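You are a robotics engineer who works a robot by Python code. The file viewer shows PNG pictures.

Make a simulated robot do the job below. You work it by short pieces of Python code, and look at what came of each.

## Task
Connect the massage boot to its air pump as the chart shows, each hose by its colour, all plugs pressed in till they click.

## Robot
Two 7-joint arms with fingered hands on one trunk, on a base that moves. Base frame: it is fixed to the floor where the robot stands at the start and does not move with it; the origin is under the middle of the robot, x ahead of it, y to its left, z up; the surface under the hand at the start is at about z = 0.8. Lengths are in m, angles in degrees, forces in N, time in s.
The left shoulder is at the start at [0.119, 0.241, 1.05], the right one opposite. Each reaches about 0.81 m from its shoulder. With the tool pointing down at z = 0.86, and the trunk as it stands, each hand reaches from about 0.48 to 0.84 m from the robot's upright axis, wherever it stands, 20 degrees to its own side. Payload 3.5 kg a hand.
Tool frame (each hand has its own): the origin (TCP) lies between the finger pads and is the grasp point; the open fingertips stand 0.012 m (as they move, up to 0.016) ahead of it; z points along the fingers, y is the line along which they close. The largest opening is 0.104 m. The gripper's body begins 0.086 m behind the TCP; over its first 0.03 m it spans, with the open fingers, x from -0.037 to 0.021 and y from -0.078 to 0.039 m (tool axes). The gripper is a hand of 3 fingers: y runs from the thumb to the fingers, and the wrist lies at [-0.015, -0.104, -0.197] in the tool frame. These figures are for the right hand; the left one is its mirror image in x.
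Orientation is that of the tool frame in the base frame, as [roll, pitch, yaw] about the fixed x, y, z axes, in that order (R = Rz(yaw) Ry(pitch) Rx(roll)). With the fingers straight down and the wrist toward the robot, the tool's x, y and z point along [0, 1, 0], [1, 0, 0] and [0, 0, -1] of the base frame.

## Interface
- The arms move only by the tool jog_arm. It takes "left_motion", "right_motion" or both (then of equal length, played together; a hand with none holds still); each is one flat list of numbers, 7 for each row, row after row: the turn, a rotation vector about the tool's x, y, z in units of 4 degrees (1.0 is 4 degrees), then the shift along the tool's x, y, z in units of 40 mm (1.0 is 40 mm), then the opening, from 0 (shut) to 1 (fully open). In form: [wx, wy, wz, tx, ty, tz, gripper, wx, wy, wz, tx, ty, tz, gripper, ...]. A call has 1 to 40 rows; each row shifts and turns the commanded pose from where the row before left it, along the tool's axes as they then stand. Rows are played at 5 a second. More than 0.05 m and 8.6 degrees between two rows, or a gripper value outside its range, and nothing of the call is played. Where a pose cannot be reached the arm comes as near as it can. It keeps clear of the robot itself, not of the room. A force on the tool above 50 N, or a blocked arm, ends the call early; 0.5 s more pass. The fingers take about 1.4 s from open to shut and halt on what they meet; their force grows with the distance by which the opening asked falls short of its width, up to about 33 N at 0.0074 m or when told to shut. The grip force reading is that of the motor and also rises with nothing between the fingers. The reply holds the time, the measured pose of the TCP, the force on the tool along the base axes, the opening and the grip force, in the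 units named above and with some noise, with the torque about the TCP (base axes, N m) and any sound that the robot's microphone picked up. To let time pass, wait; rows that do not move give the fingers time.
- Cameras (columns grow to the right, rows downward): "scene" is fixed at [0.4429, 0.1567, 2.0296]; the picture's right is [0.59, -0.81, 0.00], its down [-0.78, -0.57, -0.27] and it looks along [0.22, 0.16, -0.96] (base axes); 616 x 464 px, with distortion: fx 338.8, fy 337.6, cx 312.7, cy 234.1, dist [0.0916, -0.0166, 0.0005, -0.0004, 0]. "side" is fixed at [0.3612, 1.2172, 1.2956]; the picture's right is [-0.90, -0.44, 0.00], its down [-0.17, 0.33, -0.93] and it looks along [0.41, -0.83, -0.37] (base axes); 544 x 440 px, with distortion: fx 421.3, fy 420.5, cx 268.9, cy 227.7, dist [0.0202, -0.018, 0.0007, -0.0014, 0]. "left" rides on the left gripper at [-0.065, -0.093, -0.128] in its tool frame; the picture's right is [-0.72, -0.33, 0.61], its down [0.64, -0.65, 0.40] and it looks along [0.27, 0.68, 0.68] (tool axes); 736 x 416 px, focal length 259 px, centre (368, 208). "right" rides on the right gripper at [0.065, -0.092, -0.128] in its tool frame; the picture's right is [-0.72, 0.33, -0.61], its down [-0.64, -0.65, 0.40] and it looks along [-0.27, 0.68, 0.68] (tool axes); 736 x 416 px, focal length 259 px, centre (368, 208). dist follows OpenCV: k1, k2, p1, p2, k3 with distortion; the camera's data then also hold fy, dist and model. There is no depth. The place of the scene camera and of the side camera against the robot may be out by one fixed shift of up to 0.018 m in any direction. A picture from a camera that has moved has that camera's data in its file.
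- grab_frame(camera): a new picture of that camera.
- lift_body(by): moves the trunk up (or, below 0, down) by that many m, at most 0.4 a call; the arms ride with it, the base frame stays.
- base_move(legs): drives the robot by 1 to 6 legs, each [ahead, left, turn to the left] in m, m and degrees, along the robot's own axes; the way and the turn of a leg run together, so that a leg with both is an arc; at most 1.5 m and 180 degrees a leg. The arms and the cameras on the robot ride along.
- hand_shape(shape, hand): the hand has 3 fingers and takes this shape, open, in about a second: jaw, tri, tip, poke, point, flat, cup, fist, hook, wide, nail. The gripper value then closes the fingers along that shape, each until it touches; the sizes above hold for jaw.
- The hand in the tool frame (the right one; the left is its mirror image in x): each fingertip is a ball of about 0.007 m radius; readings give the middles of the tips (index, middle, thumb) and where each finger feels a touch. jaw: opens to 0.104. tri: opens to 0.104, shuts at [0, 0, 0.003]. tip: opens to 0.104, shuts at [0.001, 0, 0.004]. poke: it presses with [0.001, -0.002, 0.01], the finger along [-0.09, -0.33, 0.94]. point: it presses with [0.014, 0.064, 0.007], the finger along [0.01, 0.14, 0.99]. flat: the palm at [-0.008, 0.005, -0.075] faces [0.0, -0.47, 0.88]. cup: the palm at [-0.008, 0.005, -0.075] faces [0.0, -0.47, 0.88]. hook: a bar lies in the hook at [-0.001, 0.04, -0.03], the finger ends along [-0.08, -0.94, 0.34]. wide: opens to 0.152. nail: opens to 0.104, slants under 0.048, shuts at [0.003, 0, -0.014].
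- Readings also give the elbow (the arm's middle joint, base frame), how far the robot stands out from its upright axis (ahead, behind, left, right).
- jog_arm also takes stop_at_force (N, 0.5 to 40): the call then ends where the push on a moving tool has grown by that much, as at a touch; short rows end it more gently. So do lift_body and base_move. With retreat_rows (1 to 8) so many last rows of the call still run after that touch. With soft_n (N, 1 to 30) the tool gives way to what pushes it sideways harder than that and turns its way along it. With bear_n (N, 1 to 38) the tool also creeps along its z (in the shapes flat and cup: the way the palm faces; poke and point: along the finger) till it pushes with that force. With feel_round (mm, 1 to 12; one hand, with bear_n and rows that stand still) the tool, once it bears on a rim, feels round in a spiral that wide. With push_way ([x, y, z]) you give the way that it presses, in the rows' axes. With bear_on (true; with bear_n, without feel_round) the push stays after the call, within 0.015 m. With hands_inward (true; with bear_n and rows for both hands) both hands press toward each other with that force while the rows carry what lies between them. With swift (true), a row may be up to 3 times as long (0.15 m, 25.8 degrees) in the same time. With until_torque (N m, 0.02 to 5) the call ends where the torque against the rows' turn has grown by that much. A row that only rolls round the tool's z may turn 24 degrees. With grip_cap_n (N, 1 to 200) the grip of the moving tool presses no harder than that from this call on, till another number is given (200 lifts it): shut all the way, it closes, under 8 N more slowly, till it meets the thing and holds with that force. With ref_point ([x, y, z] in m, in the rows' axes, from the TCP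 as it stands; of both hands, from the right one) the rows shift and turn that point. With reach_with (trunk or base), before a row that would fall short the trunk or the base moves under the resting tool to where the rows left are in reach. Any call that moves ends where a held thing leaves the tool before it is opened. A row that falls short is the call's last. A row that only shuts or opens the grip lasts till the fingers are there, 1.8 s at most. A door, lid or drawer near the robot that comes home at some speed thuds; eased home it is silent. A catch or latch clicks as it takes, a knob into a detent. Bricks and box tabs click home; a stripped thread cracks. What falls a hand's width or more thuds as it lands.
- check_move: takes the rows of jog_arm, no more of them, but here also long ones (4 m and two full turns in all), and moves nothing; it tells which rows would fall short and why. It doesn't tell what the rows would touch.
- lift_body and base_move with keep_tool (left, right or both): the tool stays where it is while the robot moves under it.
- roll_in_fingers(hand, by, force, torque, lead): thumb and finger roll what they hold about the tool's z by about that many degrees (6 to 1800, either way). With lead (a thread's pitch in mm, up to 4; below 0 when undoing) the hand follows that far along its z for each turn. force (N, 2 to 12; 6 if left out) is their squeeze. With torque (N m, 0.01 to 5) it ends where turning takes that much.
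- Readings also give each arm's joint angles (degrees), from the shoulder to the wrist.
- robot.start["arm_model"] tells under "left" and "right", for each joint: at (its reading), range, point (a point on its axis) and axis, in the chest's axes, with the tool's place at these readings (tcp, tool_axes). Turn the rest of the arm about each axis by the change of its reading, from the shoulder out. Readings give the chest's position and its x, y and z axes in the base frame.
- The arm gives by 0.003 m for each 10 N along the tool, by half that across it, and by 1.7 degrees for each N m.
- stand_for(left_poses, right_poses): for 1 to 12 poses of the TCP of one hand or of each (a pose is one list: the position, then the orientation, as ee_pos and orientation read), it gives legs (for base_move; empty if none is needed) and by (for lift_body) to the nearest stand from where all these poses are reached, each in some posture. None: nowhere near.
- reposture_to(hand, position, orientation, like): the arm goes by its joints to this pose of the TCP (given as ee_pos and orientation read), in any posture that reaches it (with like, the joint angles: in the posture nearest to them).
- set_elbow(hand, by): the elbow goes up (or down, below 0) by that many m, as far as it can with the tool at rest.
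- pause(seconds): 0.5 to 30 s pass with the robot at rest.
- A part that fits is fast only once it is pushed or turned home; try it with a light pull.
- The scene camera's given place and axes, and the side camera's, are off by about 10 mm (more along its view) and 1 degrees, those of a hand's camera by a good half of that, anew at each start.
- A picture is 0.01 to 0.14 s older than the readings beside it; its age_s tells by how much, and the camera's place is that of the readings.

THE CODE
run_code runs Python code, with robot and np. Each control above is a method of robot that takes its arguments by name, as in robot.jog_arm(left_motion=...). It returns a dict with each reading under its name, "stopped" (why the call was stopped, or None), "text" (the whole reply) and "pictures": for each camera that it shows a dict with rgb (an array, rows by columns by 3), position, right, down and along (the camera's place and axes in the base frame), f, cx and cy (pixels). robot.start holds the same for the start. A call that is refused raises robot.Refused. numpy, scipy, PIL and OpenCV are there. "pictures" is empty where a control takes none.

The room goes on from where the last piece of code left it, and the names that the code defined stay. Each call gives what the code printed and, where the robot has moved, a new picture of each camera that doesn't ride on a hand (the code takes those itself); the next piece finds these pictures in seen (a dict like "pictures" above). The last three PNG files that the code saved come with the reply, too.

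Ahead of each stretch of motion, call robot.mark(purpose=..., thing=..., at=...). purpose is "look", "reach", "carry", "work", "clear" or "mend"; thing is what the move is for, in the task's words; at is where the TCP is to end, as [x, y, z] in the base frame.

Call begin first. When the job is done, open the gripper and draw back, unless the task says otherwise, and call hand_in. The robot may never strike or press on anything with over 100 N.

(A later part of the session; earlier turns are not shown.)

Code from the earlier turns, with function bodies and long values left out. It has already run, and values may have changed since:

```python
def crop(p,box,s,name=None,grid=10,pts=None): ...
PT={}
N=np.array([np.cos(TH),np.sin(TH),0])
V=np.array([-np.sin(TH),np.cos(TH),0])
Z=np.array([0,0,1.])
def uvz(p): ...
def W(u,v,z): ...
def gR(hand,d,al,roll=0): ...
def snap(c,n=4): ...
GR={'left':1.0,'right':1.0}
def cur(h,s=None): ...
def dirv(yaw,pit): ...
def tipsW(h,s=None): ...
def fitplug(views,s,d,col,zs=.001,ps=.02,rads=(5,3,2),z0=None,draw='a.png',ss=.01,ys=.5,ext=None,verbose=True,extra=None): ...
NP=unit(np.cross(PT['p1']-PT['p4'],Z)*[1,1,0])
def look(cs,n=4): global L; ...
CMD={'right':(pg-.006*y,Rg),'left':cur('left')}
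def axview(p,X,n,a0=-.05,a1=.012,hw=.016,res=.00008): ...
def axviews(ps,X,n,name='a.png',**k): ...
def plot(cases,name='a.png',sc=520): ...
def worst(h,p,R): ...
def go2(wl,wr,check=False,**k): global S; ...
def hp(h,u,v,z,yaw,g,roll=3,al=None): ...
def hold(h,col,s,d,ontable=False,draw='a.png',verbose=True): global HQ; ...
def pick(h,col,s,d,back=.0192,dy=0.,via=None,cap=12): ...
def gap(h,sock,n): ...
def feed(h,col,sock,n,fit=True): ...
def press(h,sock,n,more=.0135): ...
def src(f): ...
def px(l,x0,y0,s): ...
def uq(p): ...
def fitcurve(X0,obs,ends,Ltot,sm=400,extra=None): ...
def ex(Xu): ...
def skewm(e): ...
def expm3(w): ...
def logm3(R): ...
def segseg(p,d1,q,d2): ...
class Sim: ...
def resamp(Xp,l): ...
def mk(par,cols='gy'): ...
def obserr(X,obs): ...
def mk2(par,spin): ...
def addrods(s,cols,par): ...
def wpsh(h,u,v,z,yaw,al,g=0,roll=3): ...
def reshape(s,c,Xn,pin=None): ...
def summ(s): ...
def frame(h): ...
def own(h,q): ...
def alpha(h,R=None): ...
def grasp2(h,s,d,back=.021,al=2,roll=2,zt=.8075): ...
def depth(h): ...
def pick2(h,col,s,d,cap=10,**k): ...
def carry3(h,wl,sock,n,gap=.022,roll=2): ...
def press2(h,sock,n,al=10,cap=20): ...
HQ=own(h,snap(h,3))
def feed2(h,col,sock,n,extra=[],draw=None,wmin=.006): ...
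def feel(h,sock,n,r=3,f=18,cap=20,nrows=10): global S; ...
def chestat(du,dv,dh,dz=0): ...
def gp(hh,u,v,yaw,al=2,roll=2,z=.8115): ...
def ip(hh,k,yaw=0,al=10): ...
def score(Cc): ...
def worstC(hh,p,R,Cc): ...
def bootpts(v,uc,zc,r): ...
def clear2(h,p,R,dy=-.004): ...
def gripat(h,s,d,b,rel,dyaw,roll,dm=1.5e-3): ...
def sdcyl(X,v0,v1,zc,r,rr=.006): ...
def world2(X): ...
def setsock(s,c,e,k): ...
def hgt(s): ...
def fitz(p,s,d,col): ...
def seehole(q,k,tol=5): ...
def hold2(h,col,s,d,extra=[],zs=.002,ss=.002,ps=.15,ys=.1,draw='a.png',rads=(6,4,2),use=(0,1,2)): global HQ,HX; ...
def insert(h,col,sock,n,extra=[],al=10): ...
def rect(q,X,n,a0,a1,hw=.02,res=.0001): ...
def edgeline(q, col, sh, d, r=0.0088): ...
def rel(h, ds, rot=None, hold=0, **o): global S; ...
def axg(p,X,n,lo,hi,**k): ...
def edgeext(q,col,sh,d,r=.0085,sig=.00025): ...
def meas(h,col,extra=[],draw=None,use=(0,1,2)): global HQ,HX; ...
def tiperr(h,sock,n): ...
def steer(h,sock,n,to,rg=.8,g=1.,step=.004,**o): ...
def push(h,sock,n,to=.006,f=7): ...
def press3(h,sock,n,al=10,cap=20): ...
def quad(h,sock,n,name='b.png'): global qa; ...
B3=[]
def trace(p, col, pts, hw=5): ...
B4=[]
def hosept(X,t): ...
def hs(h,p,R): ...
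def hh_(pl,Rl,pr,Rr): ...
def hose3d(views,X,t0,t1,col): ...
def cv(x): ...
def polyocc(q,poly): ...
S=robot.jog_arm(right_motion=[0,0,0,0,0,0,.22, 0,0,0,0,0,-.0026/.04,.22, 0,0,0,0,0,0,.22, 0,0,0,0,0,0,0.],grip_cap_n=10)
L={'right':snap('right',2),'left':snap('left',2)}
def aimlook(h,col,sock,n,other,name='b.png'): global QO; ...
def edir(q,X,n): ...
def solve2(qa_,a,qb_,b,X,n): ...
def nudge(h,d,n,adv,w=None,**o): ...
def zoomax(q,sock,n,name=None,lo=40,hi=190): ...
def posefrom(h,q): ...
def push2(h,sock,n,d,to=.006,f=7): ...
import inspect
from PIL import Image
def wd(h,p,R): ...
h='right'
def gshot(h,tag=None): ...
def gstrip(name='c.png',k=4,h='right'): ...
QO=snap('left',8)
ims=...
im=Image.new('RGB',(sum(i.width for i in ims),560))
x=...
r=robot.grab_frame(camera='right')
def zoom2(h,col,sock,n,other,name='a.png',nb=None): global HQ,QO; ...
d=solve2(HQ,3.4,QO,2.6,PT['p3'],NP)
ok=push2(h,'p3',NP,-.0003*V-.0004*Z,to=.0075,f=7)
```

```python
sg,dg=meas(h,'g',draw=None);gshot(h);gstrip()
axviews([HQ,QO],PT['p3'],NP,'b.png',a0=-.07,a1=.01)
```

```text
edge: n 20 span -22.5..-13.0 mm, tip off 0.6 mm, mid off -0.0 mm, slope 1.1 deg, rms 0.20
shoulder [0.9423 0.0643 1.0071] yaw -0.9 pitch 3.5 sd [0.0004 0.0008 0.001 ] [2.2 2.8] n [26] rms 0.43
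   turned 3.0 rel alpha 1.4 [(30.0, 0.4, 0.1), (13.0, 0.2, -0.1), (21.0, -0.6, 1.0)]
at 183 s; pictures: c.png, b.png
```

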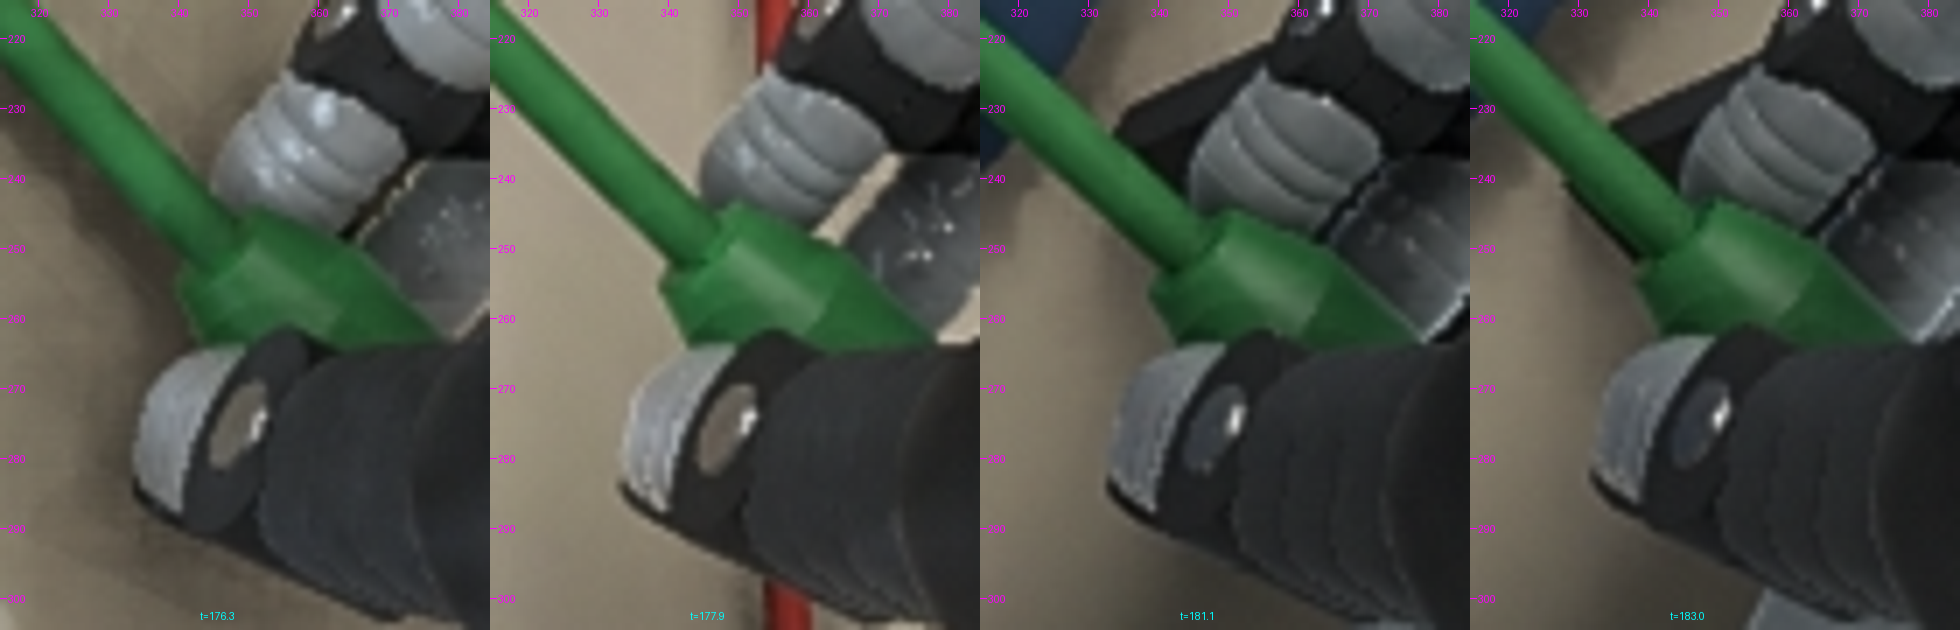

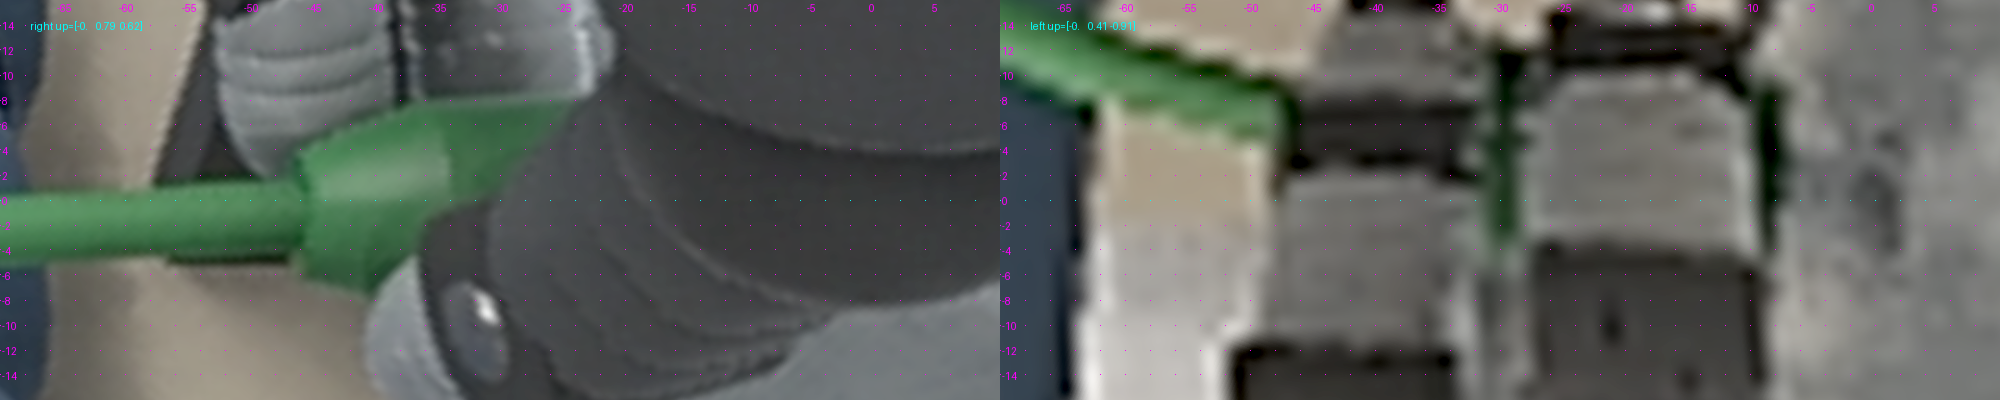

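```python
w=np.radians(6)*np.cross(NP,Z)
d=.005*Z-.003*V+.004*NP
rel(h,[d/2,d/2,.003*NP-.0005*V+.0005*Z,.003*NP-.0005*V],[w/2,w/2,0*w,0*w],hold=1,stop_at_force=14,grip_cap_n=15)
HQ=own(h,frame(h));QO=snap('left',4);axviews([HQ,QO],PT['p3'],NP,'b.png',a0=-.07,a1=.01);print(clear2(h,*cur(h)),S['right_ft_torque'],alpha(h),[uvz(t) for t in tipsW(h)])
```

```text
t 184.2 stopped None
right uvz [0.926  0.062  1.0144] rpy [-179.1, 10.3, -165.1] F(uvz) [-13.    2.7  -2.8] w 0.0093 gf 14.7 
   tips [[0.0075, 0.011, 0.0041], [-0.0093, 0.0125, 0.0045], [0.0009, -0.0138, 0.0028]] q [84.7, 32.4, -76.7, 57.0, 110.8, -72.2, -79.2] elbow [ 0.6557 -0.1326  1.2107]
  > right_touch: [[0.0062, 0.0071, 0.0038], [-0.0102, 0.0082, 0.0046], [0.0006, -0.0086, 0.0033]]
  > right joints allow a turn about the tool's z of: [220.0, -30.0]
   moved [ 0.0062 -0.003   0.0051]
(np.float64(0.01060793627163583), np.int64(38), np.float64(0.0807790241377365), np.int64(23)) [-0.01, 0.12, 0.05] 10.3 [array([0.9182, 0.0721, 1.0089]), array([0.9345, 0.0755, 1.0114]), array([0.9272, 0.0482, 1.0117])]
at 184 s; pictures: scene, side, b.png
```

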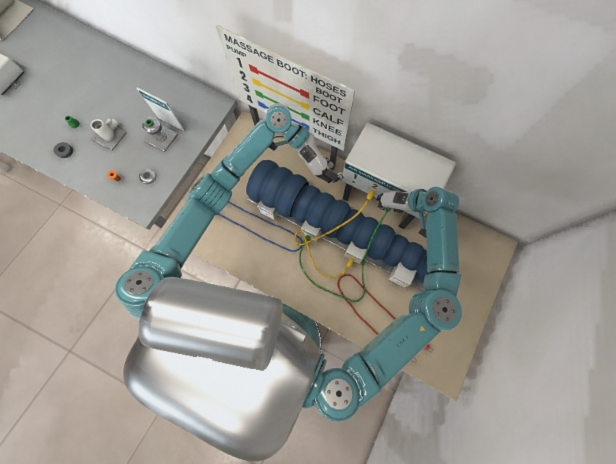

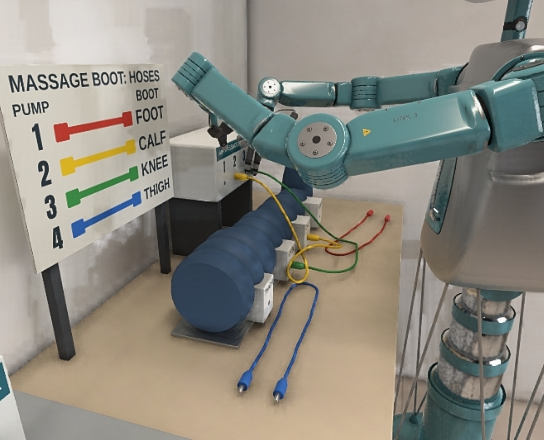

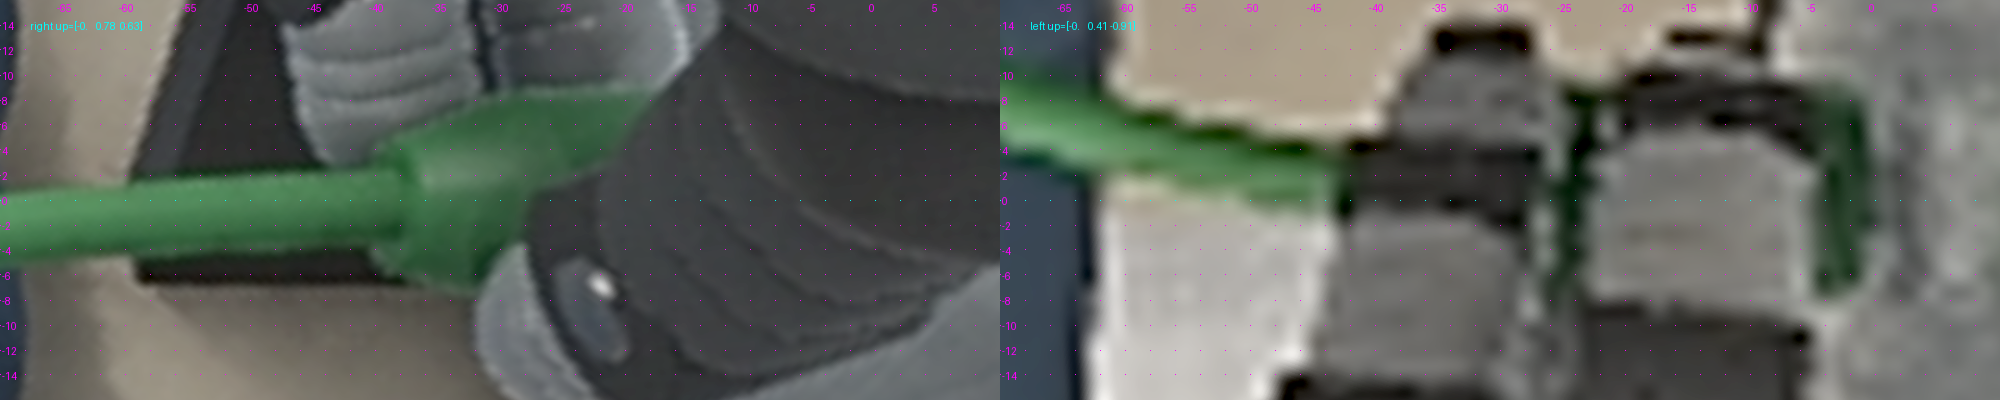

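```python
rel(h,[.0025*NP,.0025*NP],hold=1,stop_at_force=11,grip_cap_n=18)
HQ=own(h,frame(h));QO=snap('left',4);axviews([HQ,QO],PT['p3'],NP,'b.png',a0=-.07,a1=.01);print(clear2(h,*cur(h)),S['right_ft_torque'],alpha(h),[uvz(t) for t in tipsW(h)])
```

```text
t 185.0 stopped None
right uvz [0.932  0.0619 1.0144] rpy [-179.1, 10.3, -165.2] F(uvz) [-15.3   2.   -1.3] w 0.0091 gf 18.1 
   tips [[0.0084, 0.0106, 0.0043], [-0.0093, 0.0125, 0.0045], [0.0018, -0.0146, 0.0035]] q [84.9, 31.1, -76.4, 54.4, 110.9, -72.9, -80.4] elbow [ 0.6563 -0.1284  1.2113]
  > right_touch: [[0.0064, 0.0066, 0.0041], [-0.0103, 0.0074, 0.0064], [0.0022, -0.0088, 0.0027]]
  > right joints allow a turn about the tool's z of: [220.0, -20.0]
  > heard: snap
   moved [ 0.006  -0.0001  0.    ]
(np.float64(0.004826768607183552), np.int64(38), np.float64(0.0833100464576419), np.int64(23)) [0.01, 0.14, 0.02] 10.299999999999997 [array([0.9234, 0.0715, 1.0085]), array([0.9405, 0.0754, 1.0114]), array([0.9324, 0.0472, 1.0109])]
at 185 s; pictures: scene, side, b.png
```

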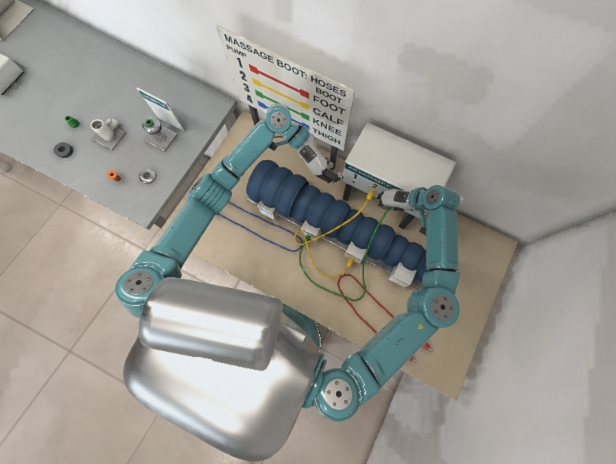

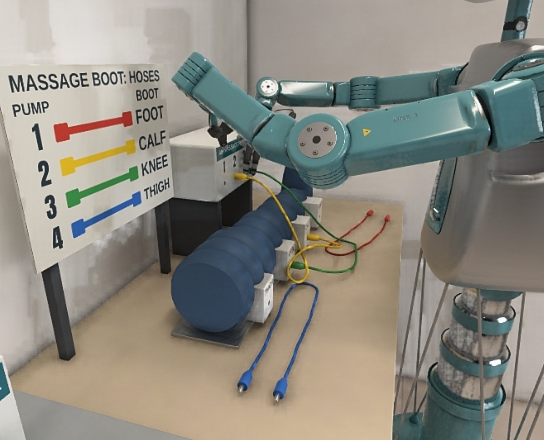

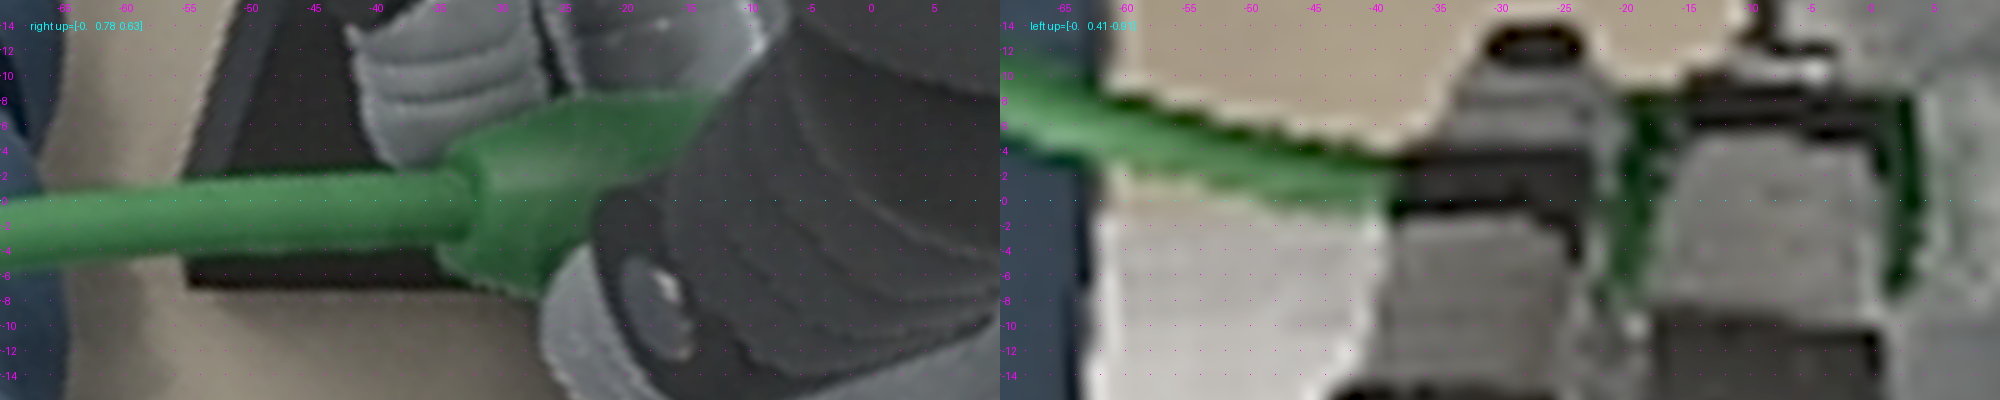

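```python
look(['scene','side','left','right'])
crop(L['scene'],(230,160,470,400),4.5,'a.png');crop(L['side'],(210,140,420,320),5,'b.png');Image.fromarray(L['left']['rgb']).resize((1472,832),Image.LANCZOS).save('c.png')
```

```text
at 185 s; pictures: a.png, b.png, c.png
```

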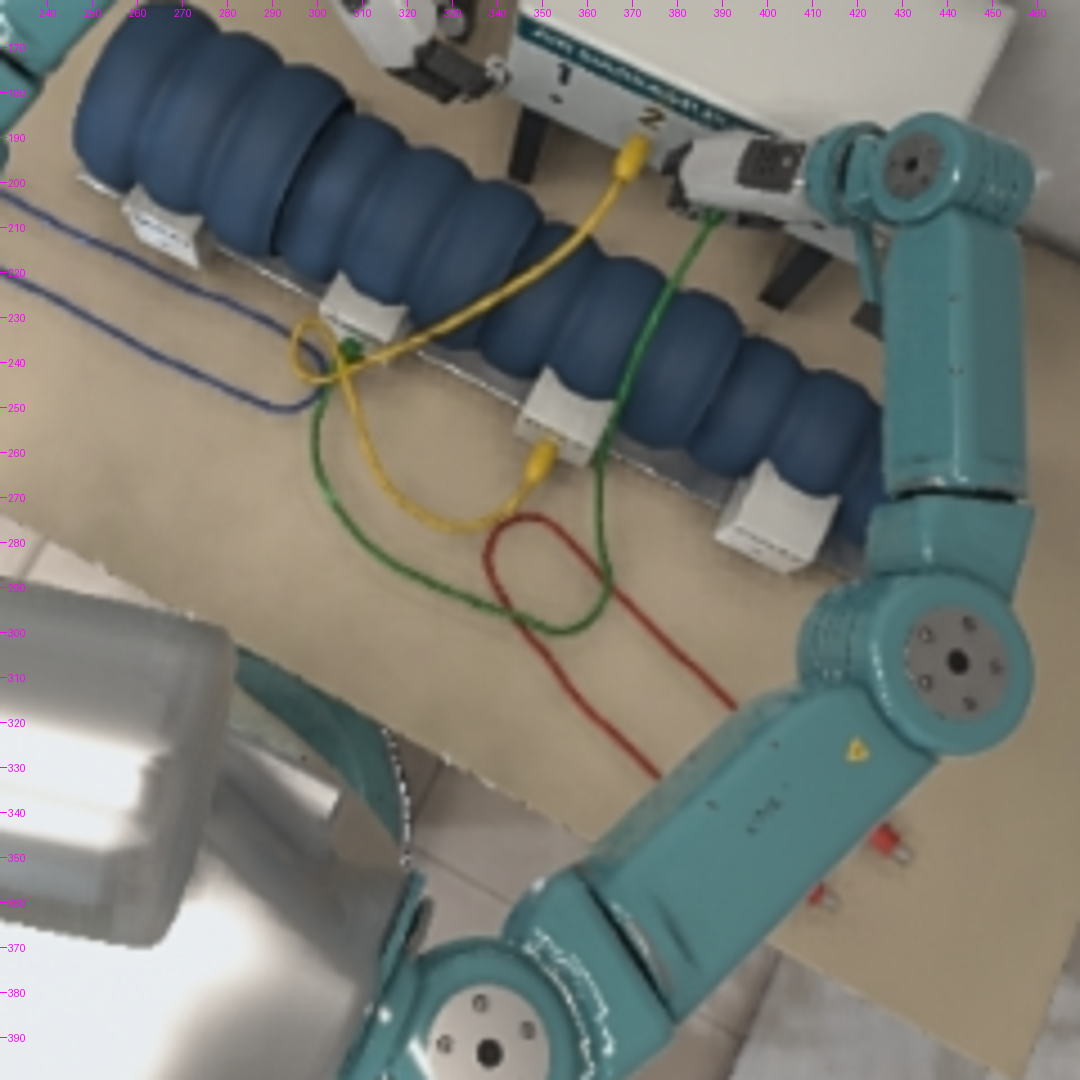

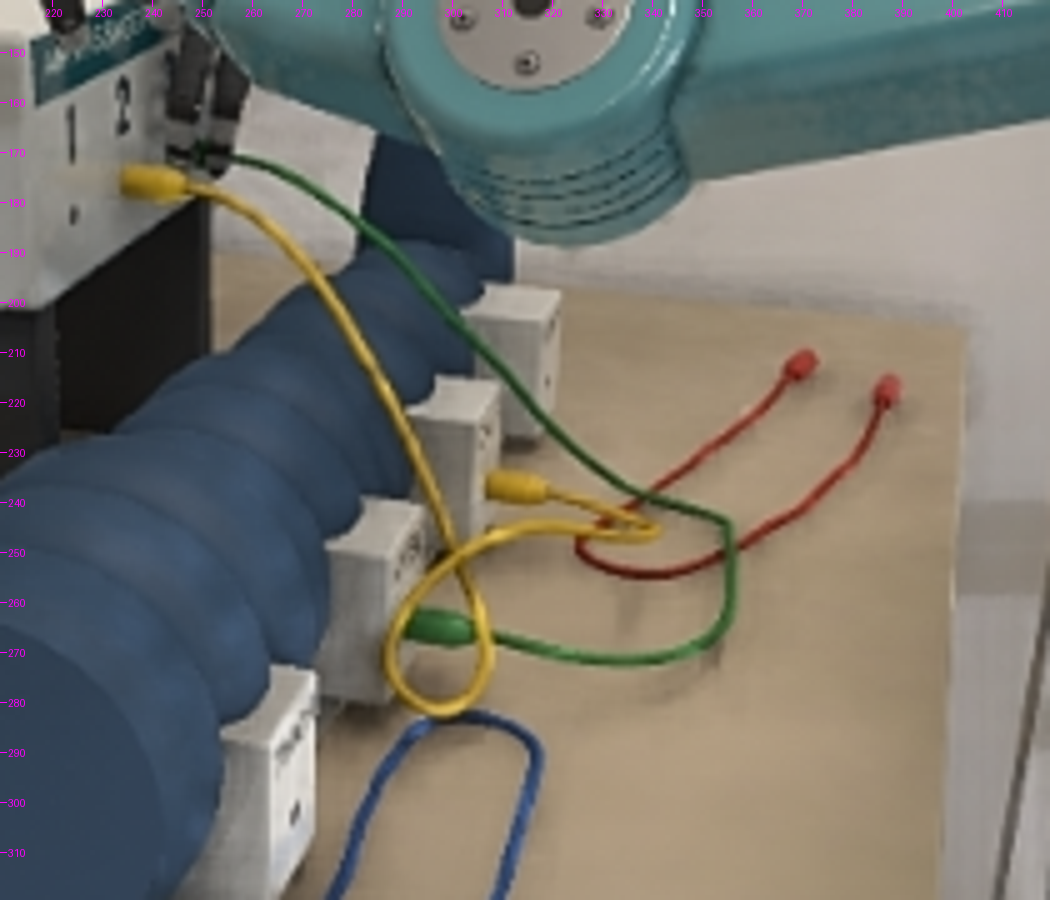

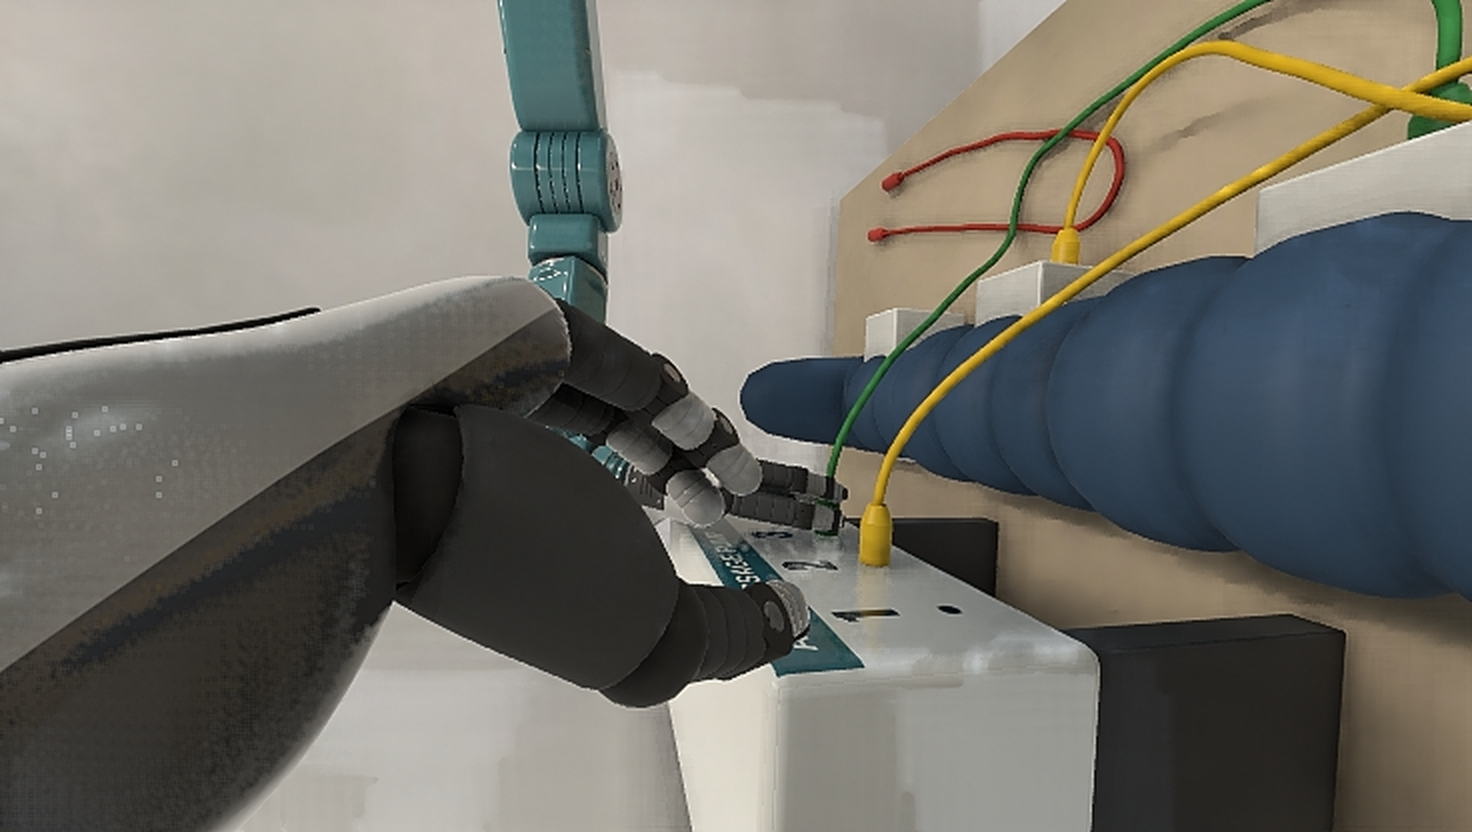

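```python
import time,copy
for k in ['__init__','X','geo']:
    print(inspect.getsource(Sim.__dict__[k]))
print(B3.cols,B3.m,list(B3.grips),list(B4.grips),[B4.desc(c,e) for c in B4.cols for e in 'AB'],[B3.desc(c,e) for c in B3.cols for e in 'AB'])
plot([B3.case('B3'),B4.case('B4')])
```

```text
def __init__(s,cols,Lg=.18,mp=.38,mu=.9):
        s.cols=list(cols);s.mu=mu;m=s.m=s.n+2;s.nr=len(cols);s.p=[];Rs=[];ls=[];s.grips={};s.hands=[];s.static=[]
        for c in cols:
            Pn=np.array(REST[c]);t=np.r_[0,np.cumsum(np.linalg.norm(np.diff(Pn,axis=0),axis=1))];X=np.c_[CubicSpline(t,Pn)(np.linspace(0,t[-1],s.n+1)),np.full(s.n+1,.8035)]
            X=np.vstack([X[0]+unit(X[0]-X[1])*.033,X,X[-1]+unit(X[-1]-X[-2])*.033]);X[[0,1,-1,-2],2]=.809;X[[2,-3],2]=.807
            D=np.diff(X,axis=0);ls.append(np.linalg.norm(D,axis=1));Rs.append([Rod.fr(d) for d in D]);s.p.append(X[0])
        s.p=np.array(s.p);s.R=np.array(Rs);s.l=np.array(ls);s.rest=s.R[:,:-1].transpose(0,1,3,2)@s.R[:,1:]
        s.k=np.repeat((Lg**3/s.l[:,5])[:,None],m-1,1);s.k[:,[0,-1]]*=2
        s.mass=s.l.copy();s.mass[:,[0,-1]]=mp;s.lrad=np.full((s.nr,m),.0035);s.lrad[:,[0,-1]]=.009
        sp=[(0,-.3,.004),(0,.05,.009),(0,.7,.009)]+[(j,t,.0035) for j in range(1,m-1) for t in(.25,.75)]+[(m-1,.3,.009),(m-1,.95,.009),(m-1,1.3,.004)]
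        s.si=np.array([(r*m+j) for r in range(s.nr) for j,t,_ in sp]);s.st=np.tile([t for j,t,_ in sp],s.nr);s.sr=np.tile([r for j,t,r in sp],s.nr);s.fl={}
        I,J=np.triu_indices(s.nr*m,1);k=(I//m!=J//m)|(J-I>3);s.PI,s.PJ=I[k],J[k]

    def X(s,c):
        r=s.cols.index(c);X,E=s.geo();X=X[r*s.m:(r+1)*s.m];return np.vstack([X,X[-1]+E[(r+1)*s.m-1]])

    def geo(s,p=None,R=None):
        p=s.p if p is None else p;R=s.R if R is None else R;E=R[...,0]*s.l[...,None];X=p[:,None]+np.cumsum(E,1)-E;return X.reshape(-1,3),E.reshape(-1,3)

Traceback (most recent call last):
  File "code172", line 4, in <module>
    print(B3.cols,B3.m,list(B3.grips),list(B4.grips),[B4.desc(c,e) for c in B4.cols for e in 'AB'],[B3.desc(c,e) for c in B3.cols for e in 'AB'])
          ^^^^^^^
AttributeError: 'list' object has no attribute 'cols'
at 185 s; pictures: none, as the robot has not moved
```

```python
for nm in('B3','B4'):
    for s_ in globals()[nm]:
        print(nm,type(s_),getattr(s_,'cols',None),list(getattr(s_,'grips',[])),s_.k[0,5]*s_.l[0,5],s_.mass[0,0],s_.l.sum(1))
plot([s_.case('B3') for s_ in B3]+[s_.case('B4') for s_ in B4])
```

```text
B3 <class 'Sim'> ['g', 'y', 'r'] ['gA', 'yB', 'yA'] 0.002197 0.2 [0.778  0.7919 0.78  ]
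B3 <class 'Sim'> ['g', 'y', 'r'] ['gA', 'yB', 'yA'] 0.0033749999999999995 0.3 [0.778  0.7919 0.78  ]
B3 <class 'Sim'> ['g', 'y', 'r'] ['gA', 'yB', 'yA'] 0.004913000000000001 0.38 [0.778  0.7919 0.78  ]
B4 <class 'Sim'> ['g', 'y', 'r'] ['gA', 'yB', 'yA'] 0.002197 0.2 [0.778  0.7919 0.78  ]
B4 <class 'Sim'> ['g', 'y', 'r'] ['gA', 'yB', 'yA'] 0.0033749999999999995 0.3 [0.778  0.7919 0.78  ]
at 185 s; pictures: a.png
```

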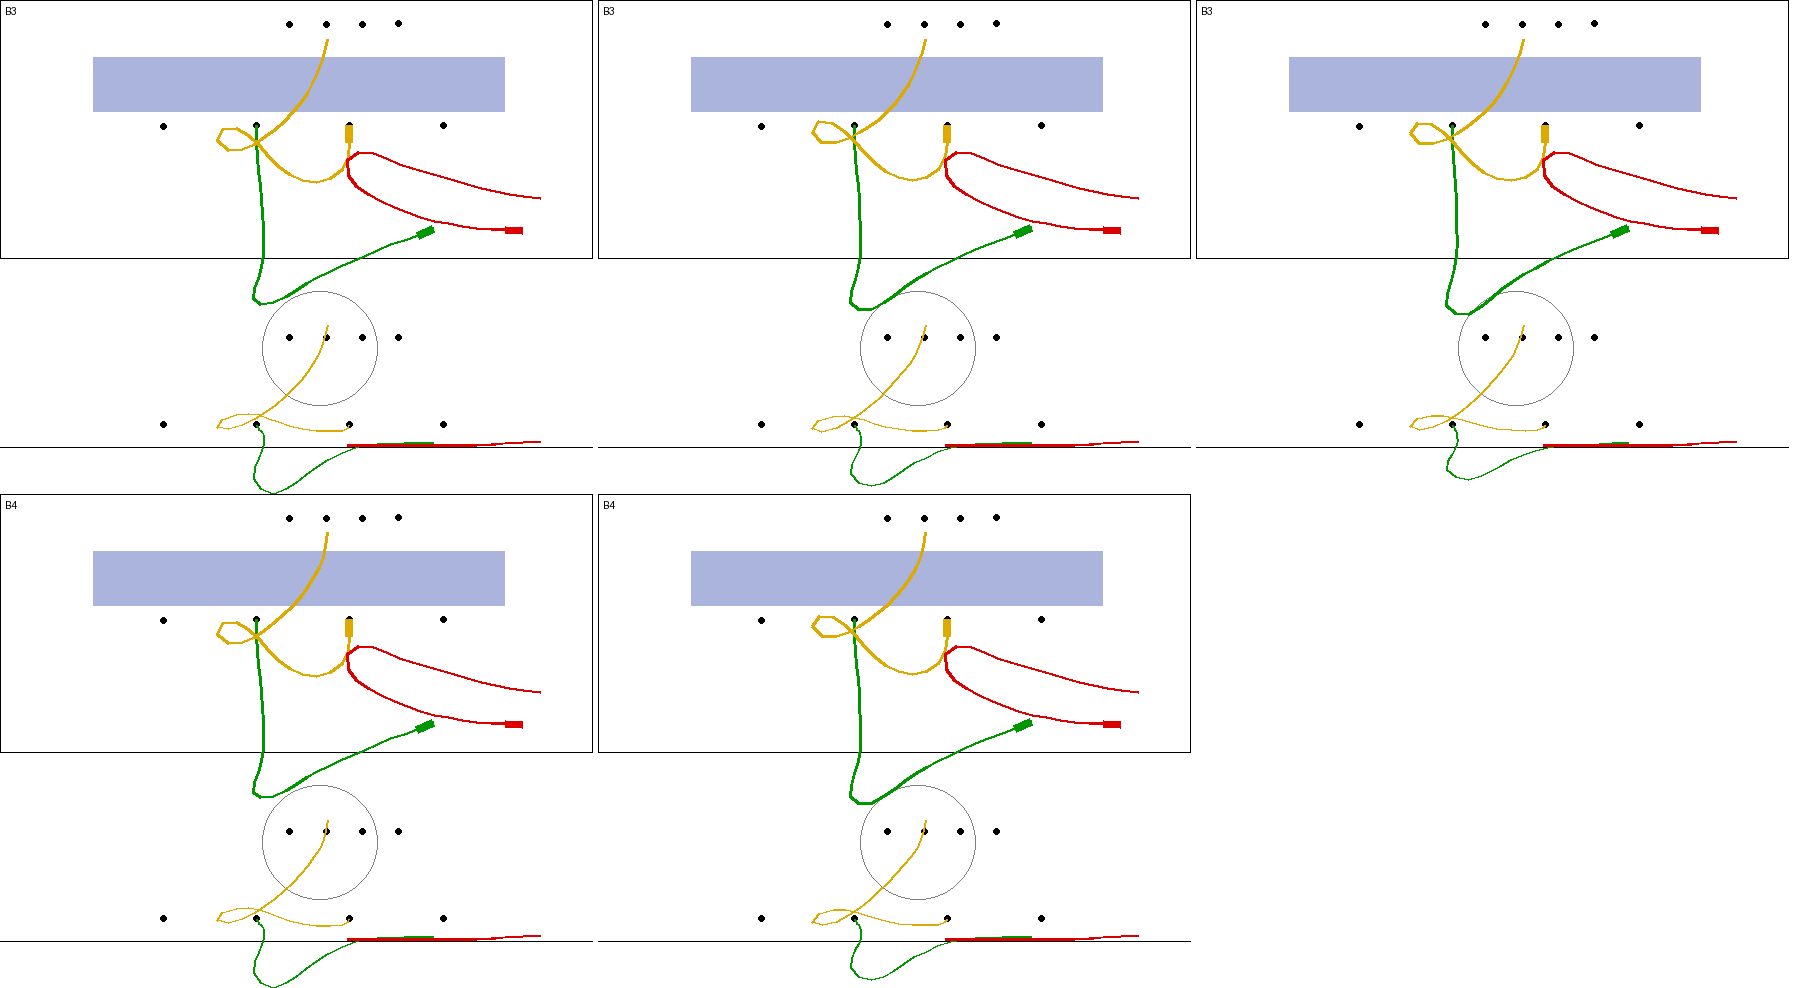

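```python
t0=time.time();B5=[]
for s_ in B4:
    s=copy.deepcopy(s_);s.hands=[];s.move('yA',[tuple(uq(PT['p2']))+(0,)]);s.grab('g','B')
    s.move('gB',[(.558,-.076,.825,-64),(.63,-.075,.868,-46),(.75,-.01,.975,-22),(.87,.05,1.016,-3),tuple(uq(PT['p3']))+(0,)]);print(summ(s));B5.append(s)
print(time.time()-t0)
cs=[s.case('now') for s in B5[:1]]
R1=[]
for s_ in B5:
    s=copy.deepcopy(s_);s.grab('r','A');s.move('rA',[(.622,-.285,.83,-95),(.70,-.27,.92,-60),(.79,-.10,1.03,-15),(.84,.12,1.06,5),(.90,.195,1.025,0),(.935,.203,1.011,0)]);print('A first',summ(s),s.desc('r','B'));cs.append(s.case('A first'));R1.append(s)
print(time.time()-t0)
plot(cs)
```

```text
Mend(spin,pitch,yaw) [-0.3 -4.8  0.1] Fend [-3.6  -0.14 -0.23]  max|Mpitch| 5.3 max|Myaw| 0.9
Mend(spin,pitch,yaw) [-0.3 -6.1  0.2] Fend [-3.62 -0.14 -0.38]  max|Mpitch| 6.4 max|Myaw| 1.5
34.7277398109436
A first Mend(spin,pitch,yaw) [-1.3 -3.2  4.3] Fend [-0.07 -0.37 -0.41]  max|Mpitch| 4.6 max|Myaw| 4.5 rB [ 0.558 -0.249  0.809] yaw -88 pitch 1
A first Mend(spin,pitch,yaw) [-2.  -4.5  6.8] Fend [-0.17 -0.61 -0.6 ]  max|Mpitch| 5.5 max|Myaw| 6.9 rB [ 0.556 -0.25   0.809] yaw -89 pitch 1
66.14752459526062
at 185 s; pictures: a.png
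```

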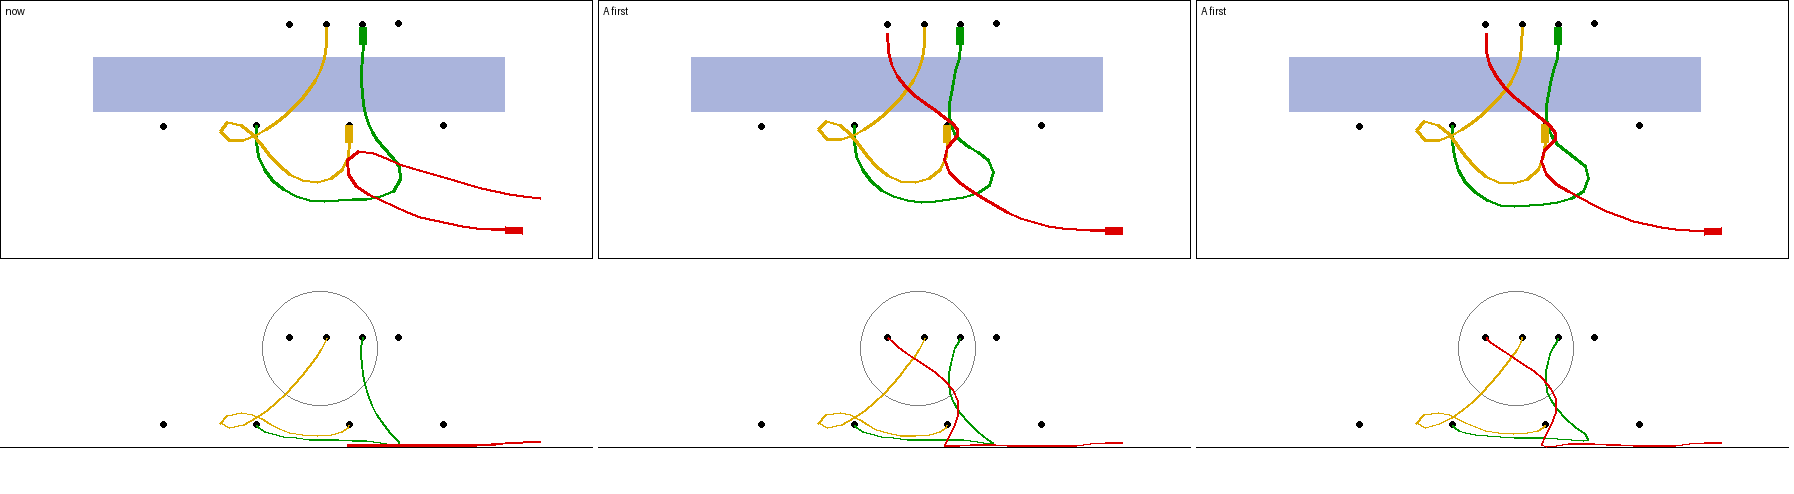

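```python
cs=[];R2=[]
wB=[(.562,-.248,.825,-86),(.62,-.22,.85,-55),(.69,-.13,.85,-15),(.737,-.093,.842,0)]
s=copy.deepcopy(R1[0]);s.move('rA',[tuple(uq(PT['p1']))+(0,)]);s.grab('r','B');s.move('rB',wB);print('B second',summ(s));cs.append(s.case('A then B'));R2.append(s)
s=copy.deepcopy(B5[0]);s.grab('r','B');s.move('rB',wB+[tuple(uq(PT['foot']))+(0,)]);print('B first',summ(s),s.desc('r','A'));cs.append(s.case('B first'))
s.grab('r','A');s.move('rA',[(.622,-.285,.83,-95),(.70,-.27,.92,-60),(.79,-.10,1.03,-15),(.84,.12,1.06,5),(.90,.195,1.025,0),(.935,.203,1.011,0)]);print('A second',summ(s));cs.append(s.case('B then A'))
plot(cs)
```

```text
B second Mend(spin,pitch,yaw) [-0.5 -1.6  1.9] Fend [ 0.12 -0.33 -0.29]  max|Mpitch| 2.1 max|Myaw| 1.9
B first Mend(spin,pitch,yaw) [-0.3 -1.8  1. ] Fend [-4.11 -0.26 -0.33]  max|Mpitch| 2.1 max|Myaw| 1.9 rA [ 0.618 -0.28   0.809] yaw -97 pitch 0
A second Mend(spin,pitch,yaw) [-2.2 -7.8  8.9] Fend [-1.43 -1.51 -1.37]  max|Mpitch| 18.1 max|Myaw| 10.1
at 185 s; pictures: a.png
```

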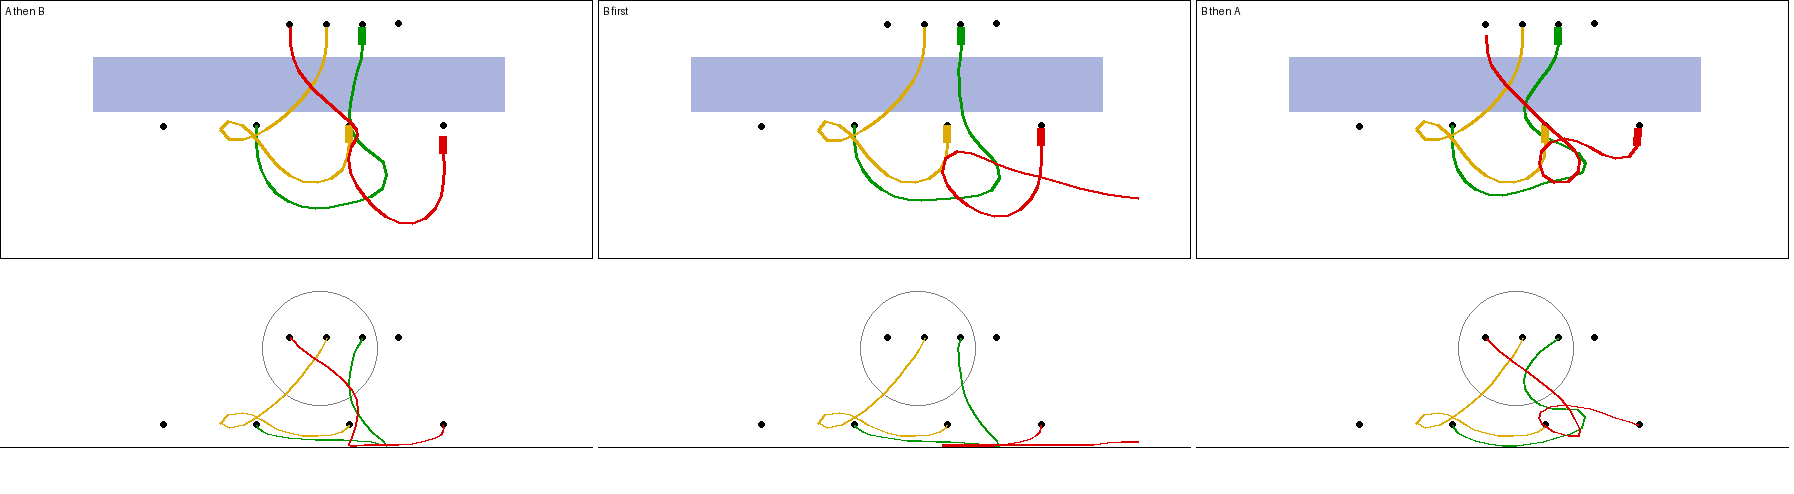

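```python
sA,dA=fitplug([L['scene'],L['side'],L['left']],W(.617,-.28,.809),dirv(np.radians(-99),0),'r',z0=.809,draw='b.png')
h='right';p,R=cur(h);CMD[h]=(p+.007*N-.002*V+.002*Z,R)
pg,Rg=grasp2(h,sA,dA,back=.0228,roll=0)
wr=[(W(.900,.061,1.05),R,.28),hp(h,.79,-.06,1.01,-25,.28,0,5),hp(h,.67,-.21,.91,-72,.28,0,2),(pg+.028*Z,Rg,.28)]
pl,Rl=CMD['left'];LV1=(pl+.08*V,Rl,.3)
go2([LV1],wr,check=True)
print([np.round(worst(h,a,b),3) for a,b,g in wr+[(pg,Rg,0)]])
R1_=gR(h,dirv(np.radians(6),0),10,0);print(hh_(LV1[0],LV1[1],PT['p1']-.023*N+.004*Z,R1_),hh_(pl,Rl,PT['p2']-.023*N+.004*Z,R1_))
print(worst(h,PT['p1']-.023*N+.004*Z,R1_),wd(h,PT['p1']-.023*N+.004*Z,R1_))
```

```text
shoulder [ 0.6139 -0.2778  0.8085] yaw -101.8 pitch 0.0 sd [0.0009 0.0014 0.0008] [3.7 1.1] n [10, 15, 17] rms 0.36
21 every row is in reach
left fingertips at the last pose, as now bent (base frame): [[0.832, 0.449, 1.121], [0.846, 0.443, 1.131], [0.86, 0.487, 1.117]]
right fingertips at the last pose, as now bent (base frame): [[0.66, -0.153, 0.829], [0.661, -0.171, 0.829], [0.635, -0.158, 0.83]]
[array([47.883, -0.166]), array([37.263, -0.286]), array([24.265, -0.307]), array([25.19 , -0.309]), array([29.677, -0.309])]
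(np.float64(0.086), (np.int64(11), np.int64(40))) (np.float64(0.077), (np.int64(11), np.int64(40)))
(np.float64(38.051402052144), np.float64(-0.04662646801332786)) 0.5502365950830524
at 185 s; pictures: scene, side, b.png
```

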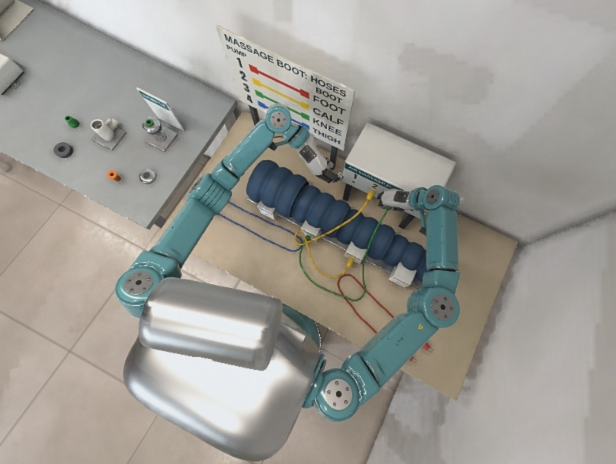

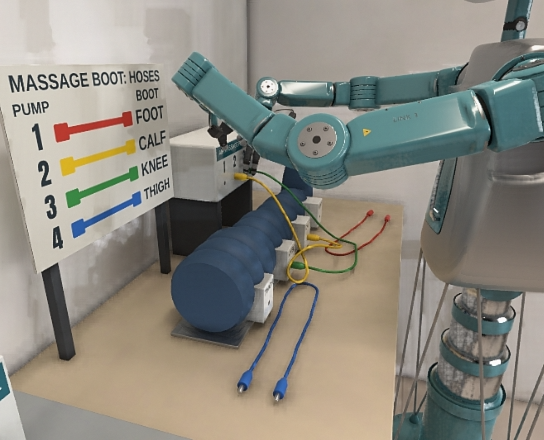

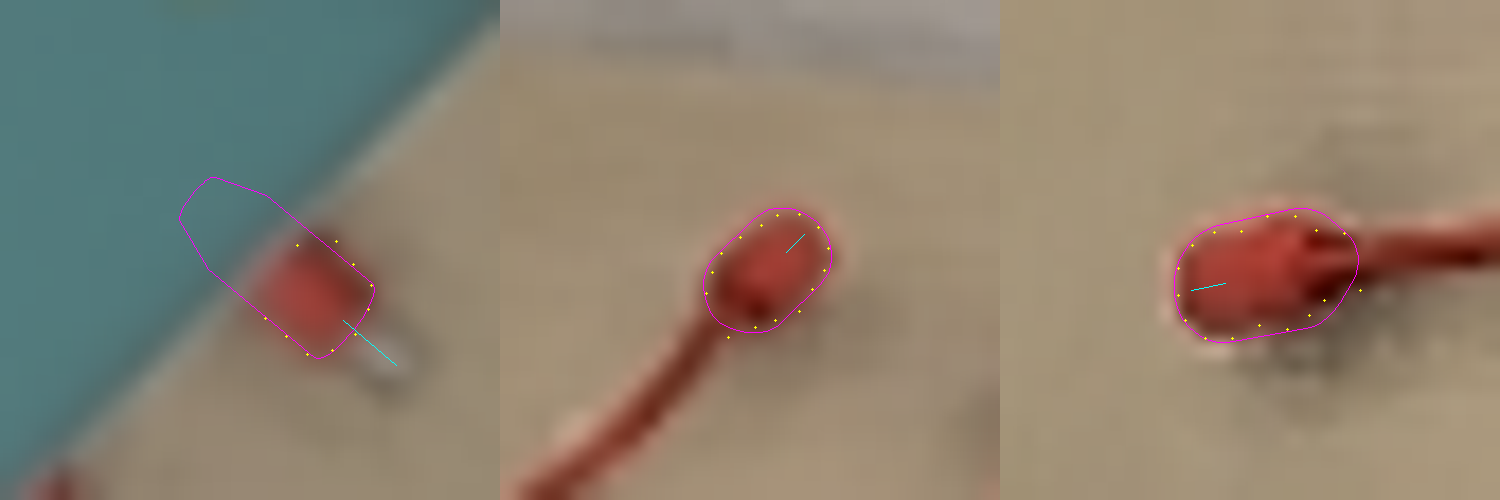

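```python
robot.mark(purpose='clear',thing='green hose plug in pump socket 3',at=[float(x) for x in wr[0][0]])
GR[h]=.28;rel(h,[-.004*N+.001*V,-.005*N+.001*V]);CMD[h]=cur(h)
robot.mark(purpose='reach',thing='far plug of the red hose',at=[float(x) for x in pg])
LV1=(pl+.05*V,Rl,.3)
go2([LV1],wr)
look(['right','left'],3)
sA,dA=fitplug([own('right',L['right'])],sA,dA,'r',z0=.809,zs=.0003,draw='b.png')
Image.fromarray(L['right']['rgb']).resize((1472,832),Image.LANCZOS).save('a.png')
axviews([L['left']],PT['p3'],NP,'c.png',a0=-.07,a1=.01)
```

```text
t 185.9 stopped None
right uvz [0.9288 0.0623 1.0156] rpy [-179.0, 11.1, -165.6] F(uvz) [ 0.5  0.  -0.2] w 0.0164 gf 0.1 
   tips [[0.008, 0.015, 0.0036], [-0.0098, 0.0155, 0.0048], [0.0028, -0.0172, 0.0027]] q [84.7, 32.9, -76.3, 58.2, 110.1, -71.4, -78.5] elbow [ 0.6563 -0.1391  1.2098]
  > right joints allow a turn about the tool's z of: [220.0, -30.0]
   moved [-0.0032  0.0004  0.0012]
t 190.8 stopped None
left uvz [0.9062 0.3106 1.1236] rpy [167.3, -37.5, -22.9] F(uvz) [ 0.1 -0.2 -0.1] w 0.029 gf 0.0 
   tips [[-0.0061, 0.0224, 0.0042], [0.0125, 0.0224, 0.0042], [0.0001, -0.0238, 0.004]] q [73.7, 14.6, -32.7, 57.8, 96.5, -92.0, -106.3] elbow [0.6486 0.5433 1.1665]
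right uvz [ 0.6189 -0.2554  0.8392] rpy [180.0, 1.9, 86.8] F(uvz) [-0.3 -0.6 -0.8] w 0.0288 gf 0.0 
   tips [[0.0054, 0.0221, 0.0043], [-0.0115, 0.022, 0.0038], [0.001, -0.0224, 0.003]] q [95.9, 107.5, -139.4, 118.7, 8.9, -28.3, 77.8] elbow [ 0.3224 -0.3033  1.2322]
  > left joints allow a turn about the tool's z of: [80.0, -200.0]
  > right joints allow a turn about the tool's z of: [110.0, -20.0]
   err [ 0.0004 -0.      0.0004]
   err [ 0.0003  0.0001 -0.0004]
shoulder [ 0.6132 -0.278   0.809 ] yaw -103.6 pitch 0.2 sd [0.0004 0.0004 0.0003] [1.2 1.1] n [45] rms 0.41
at 191 s; pictures: scene, side, b.png, a.png, c.png
```

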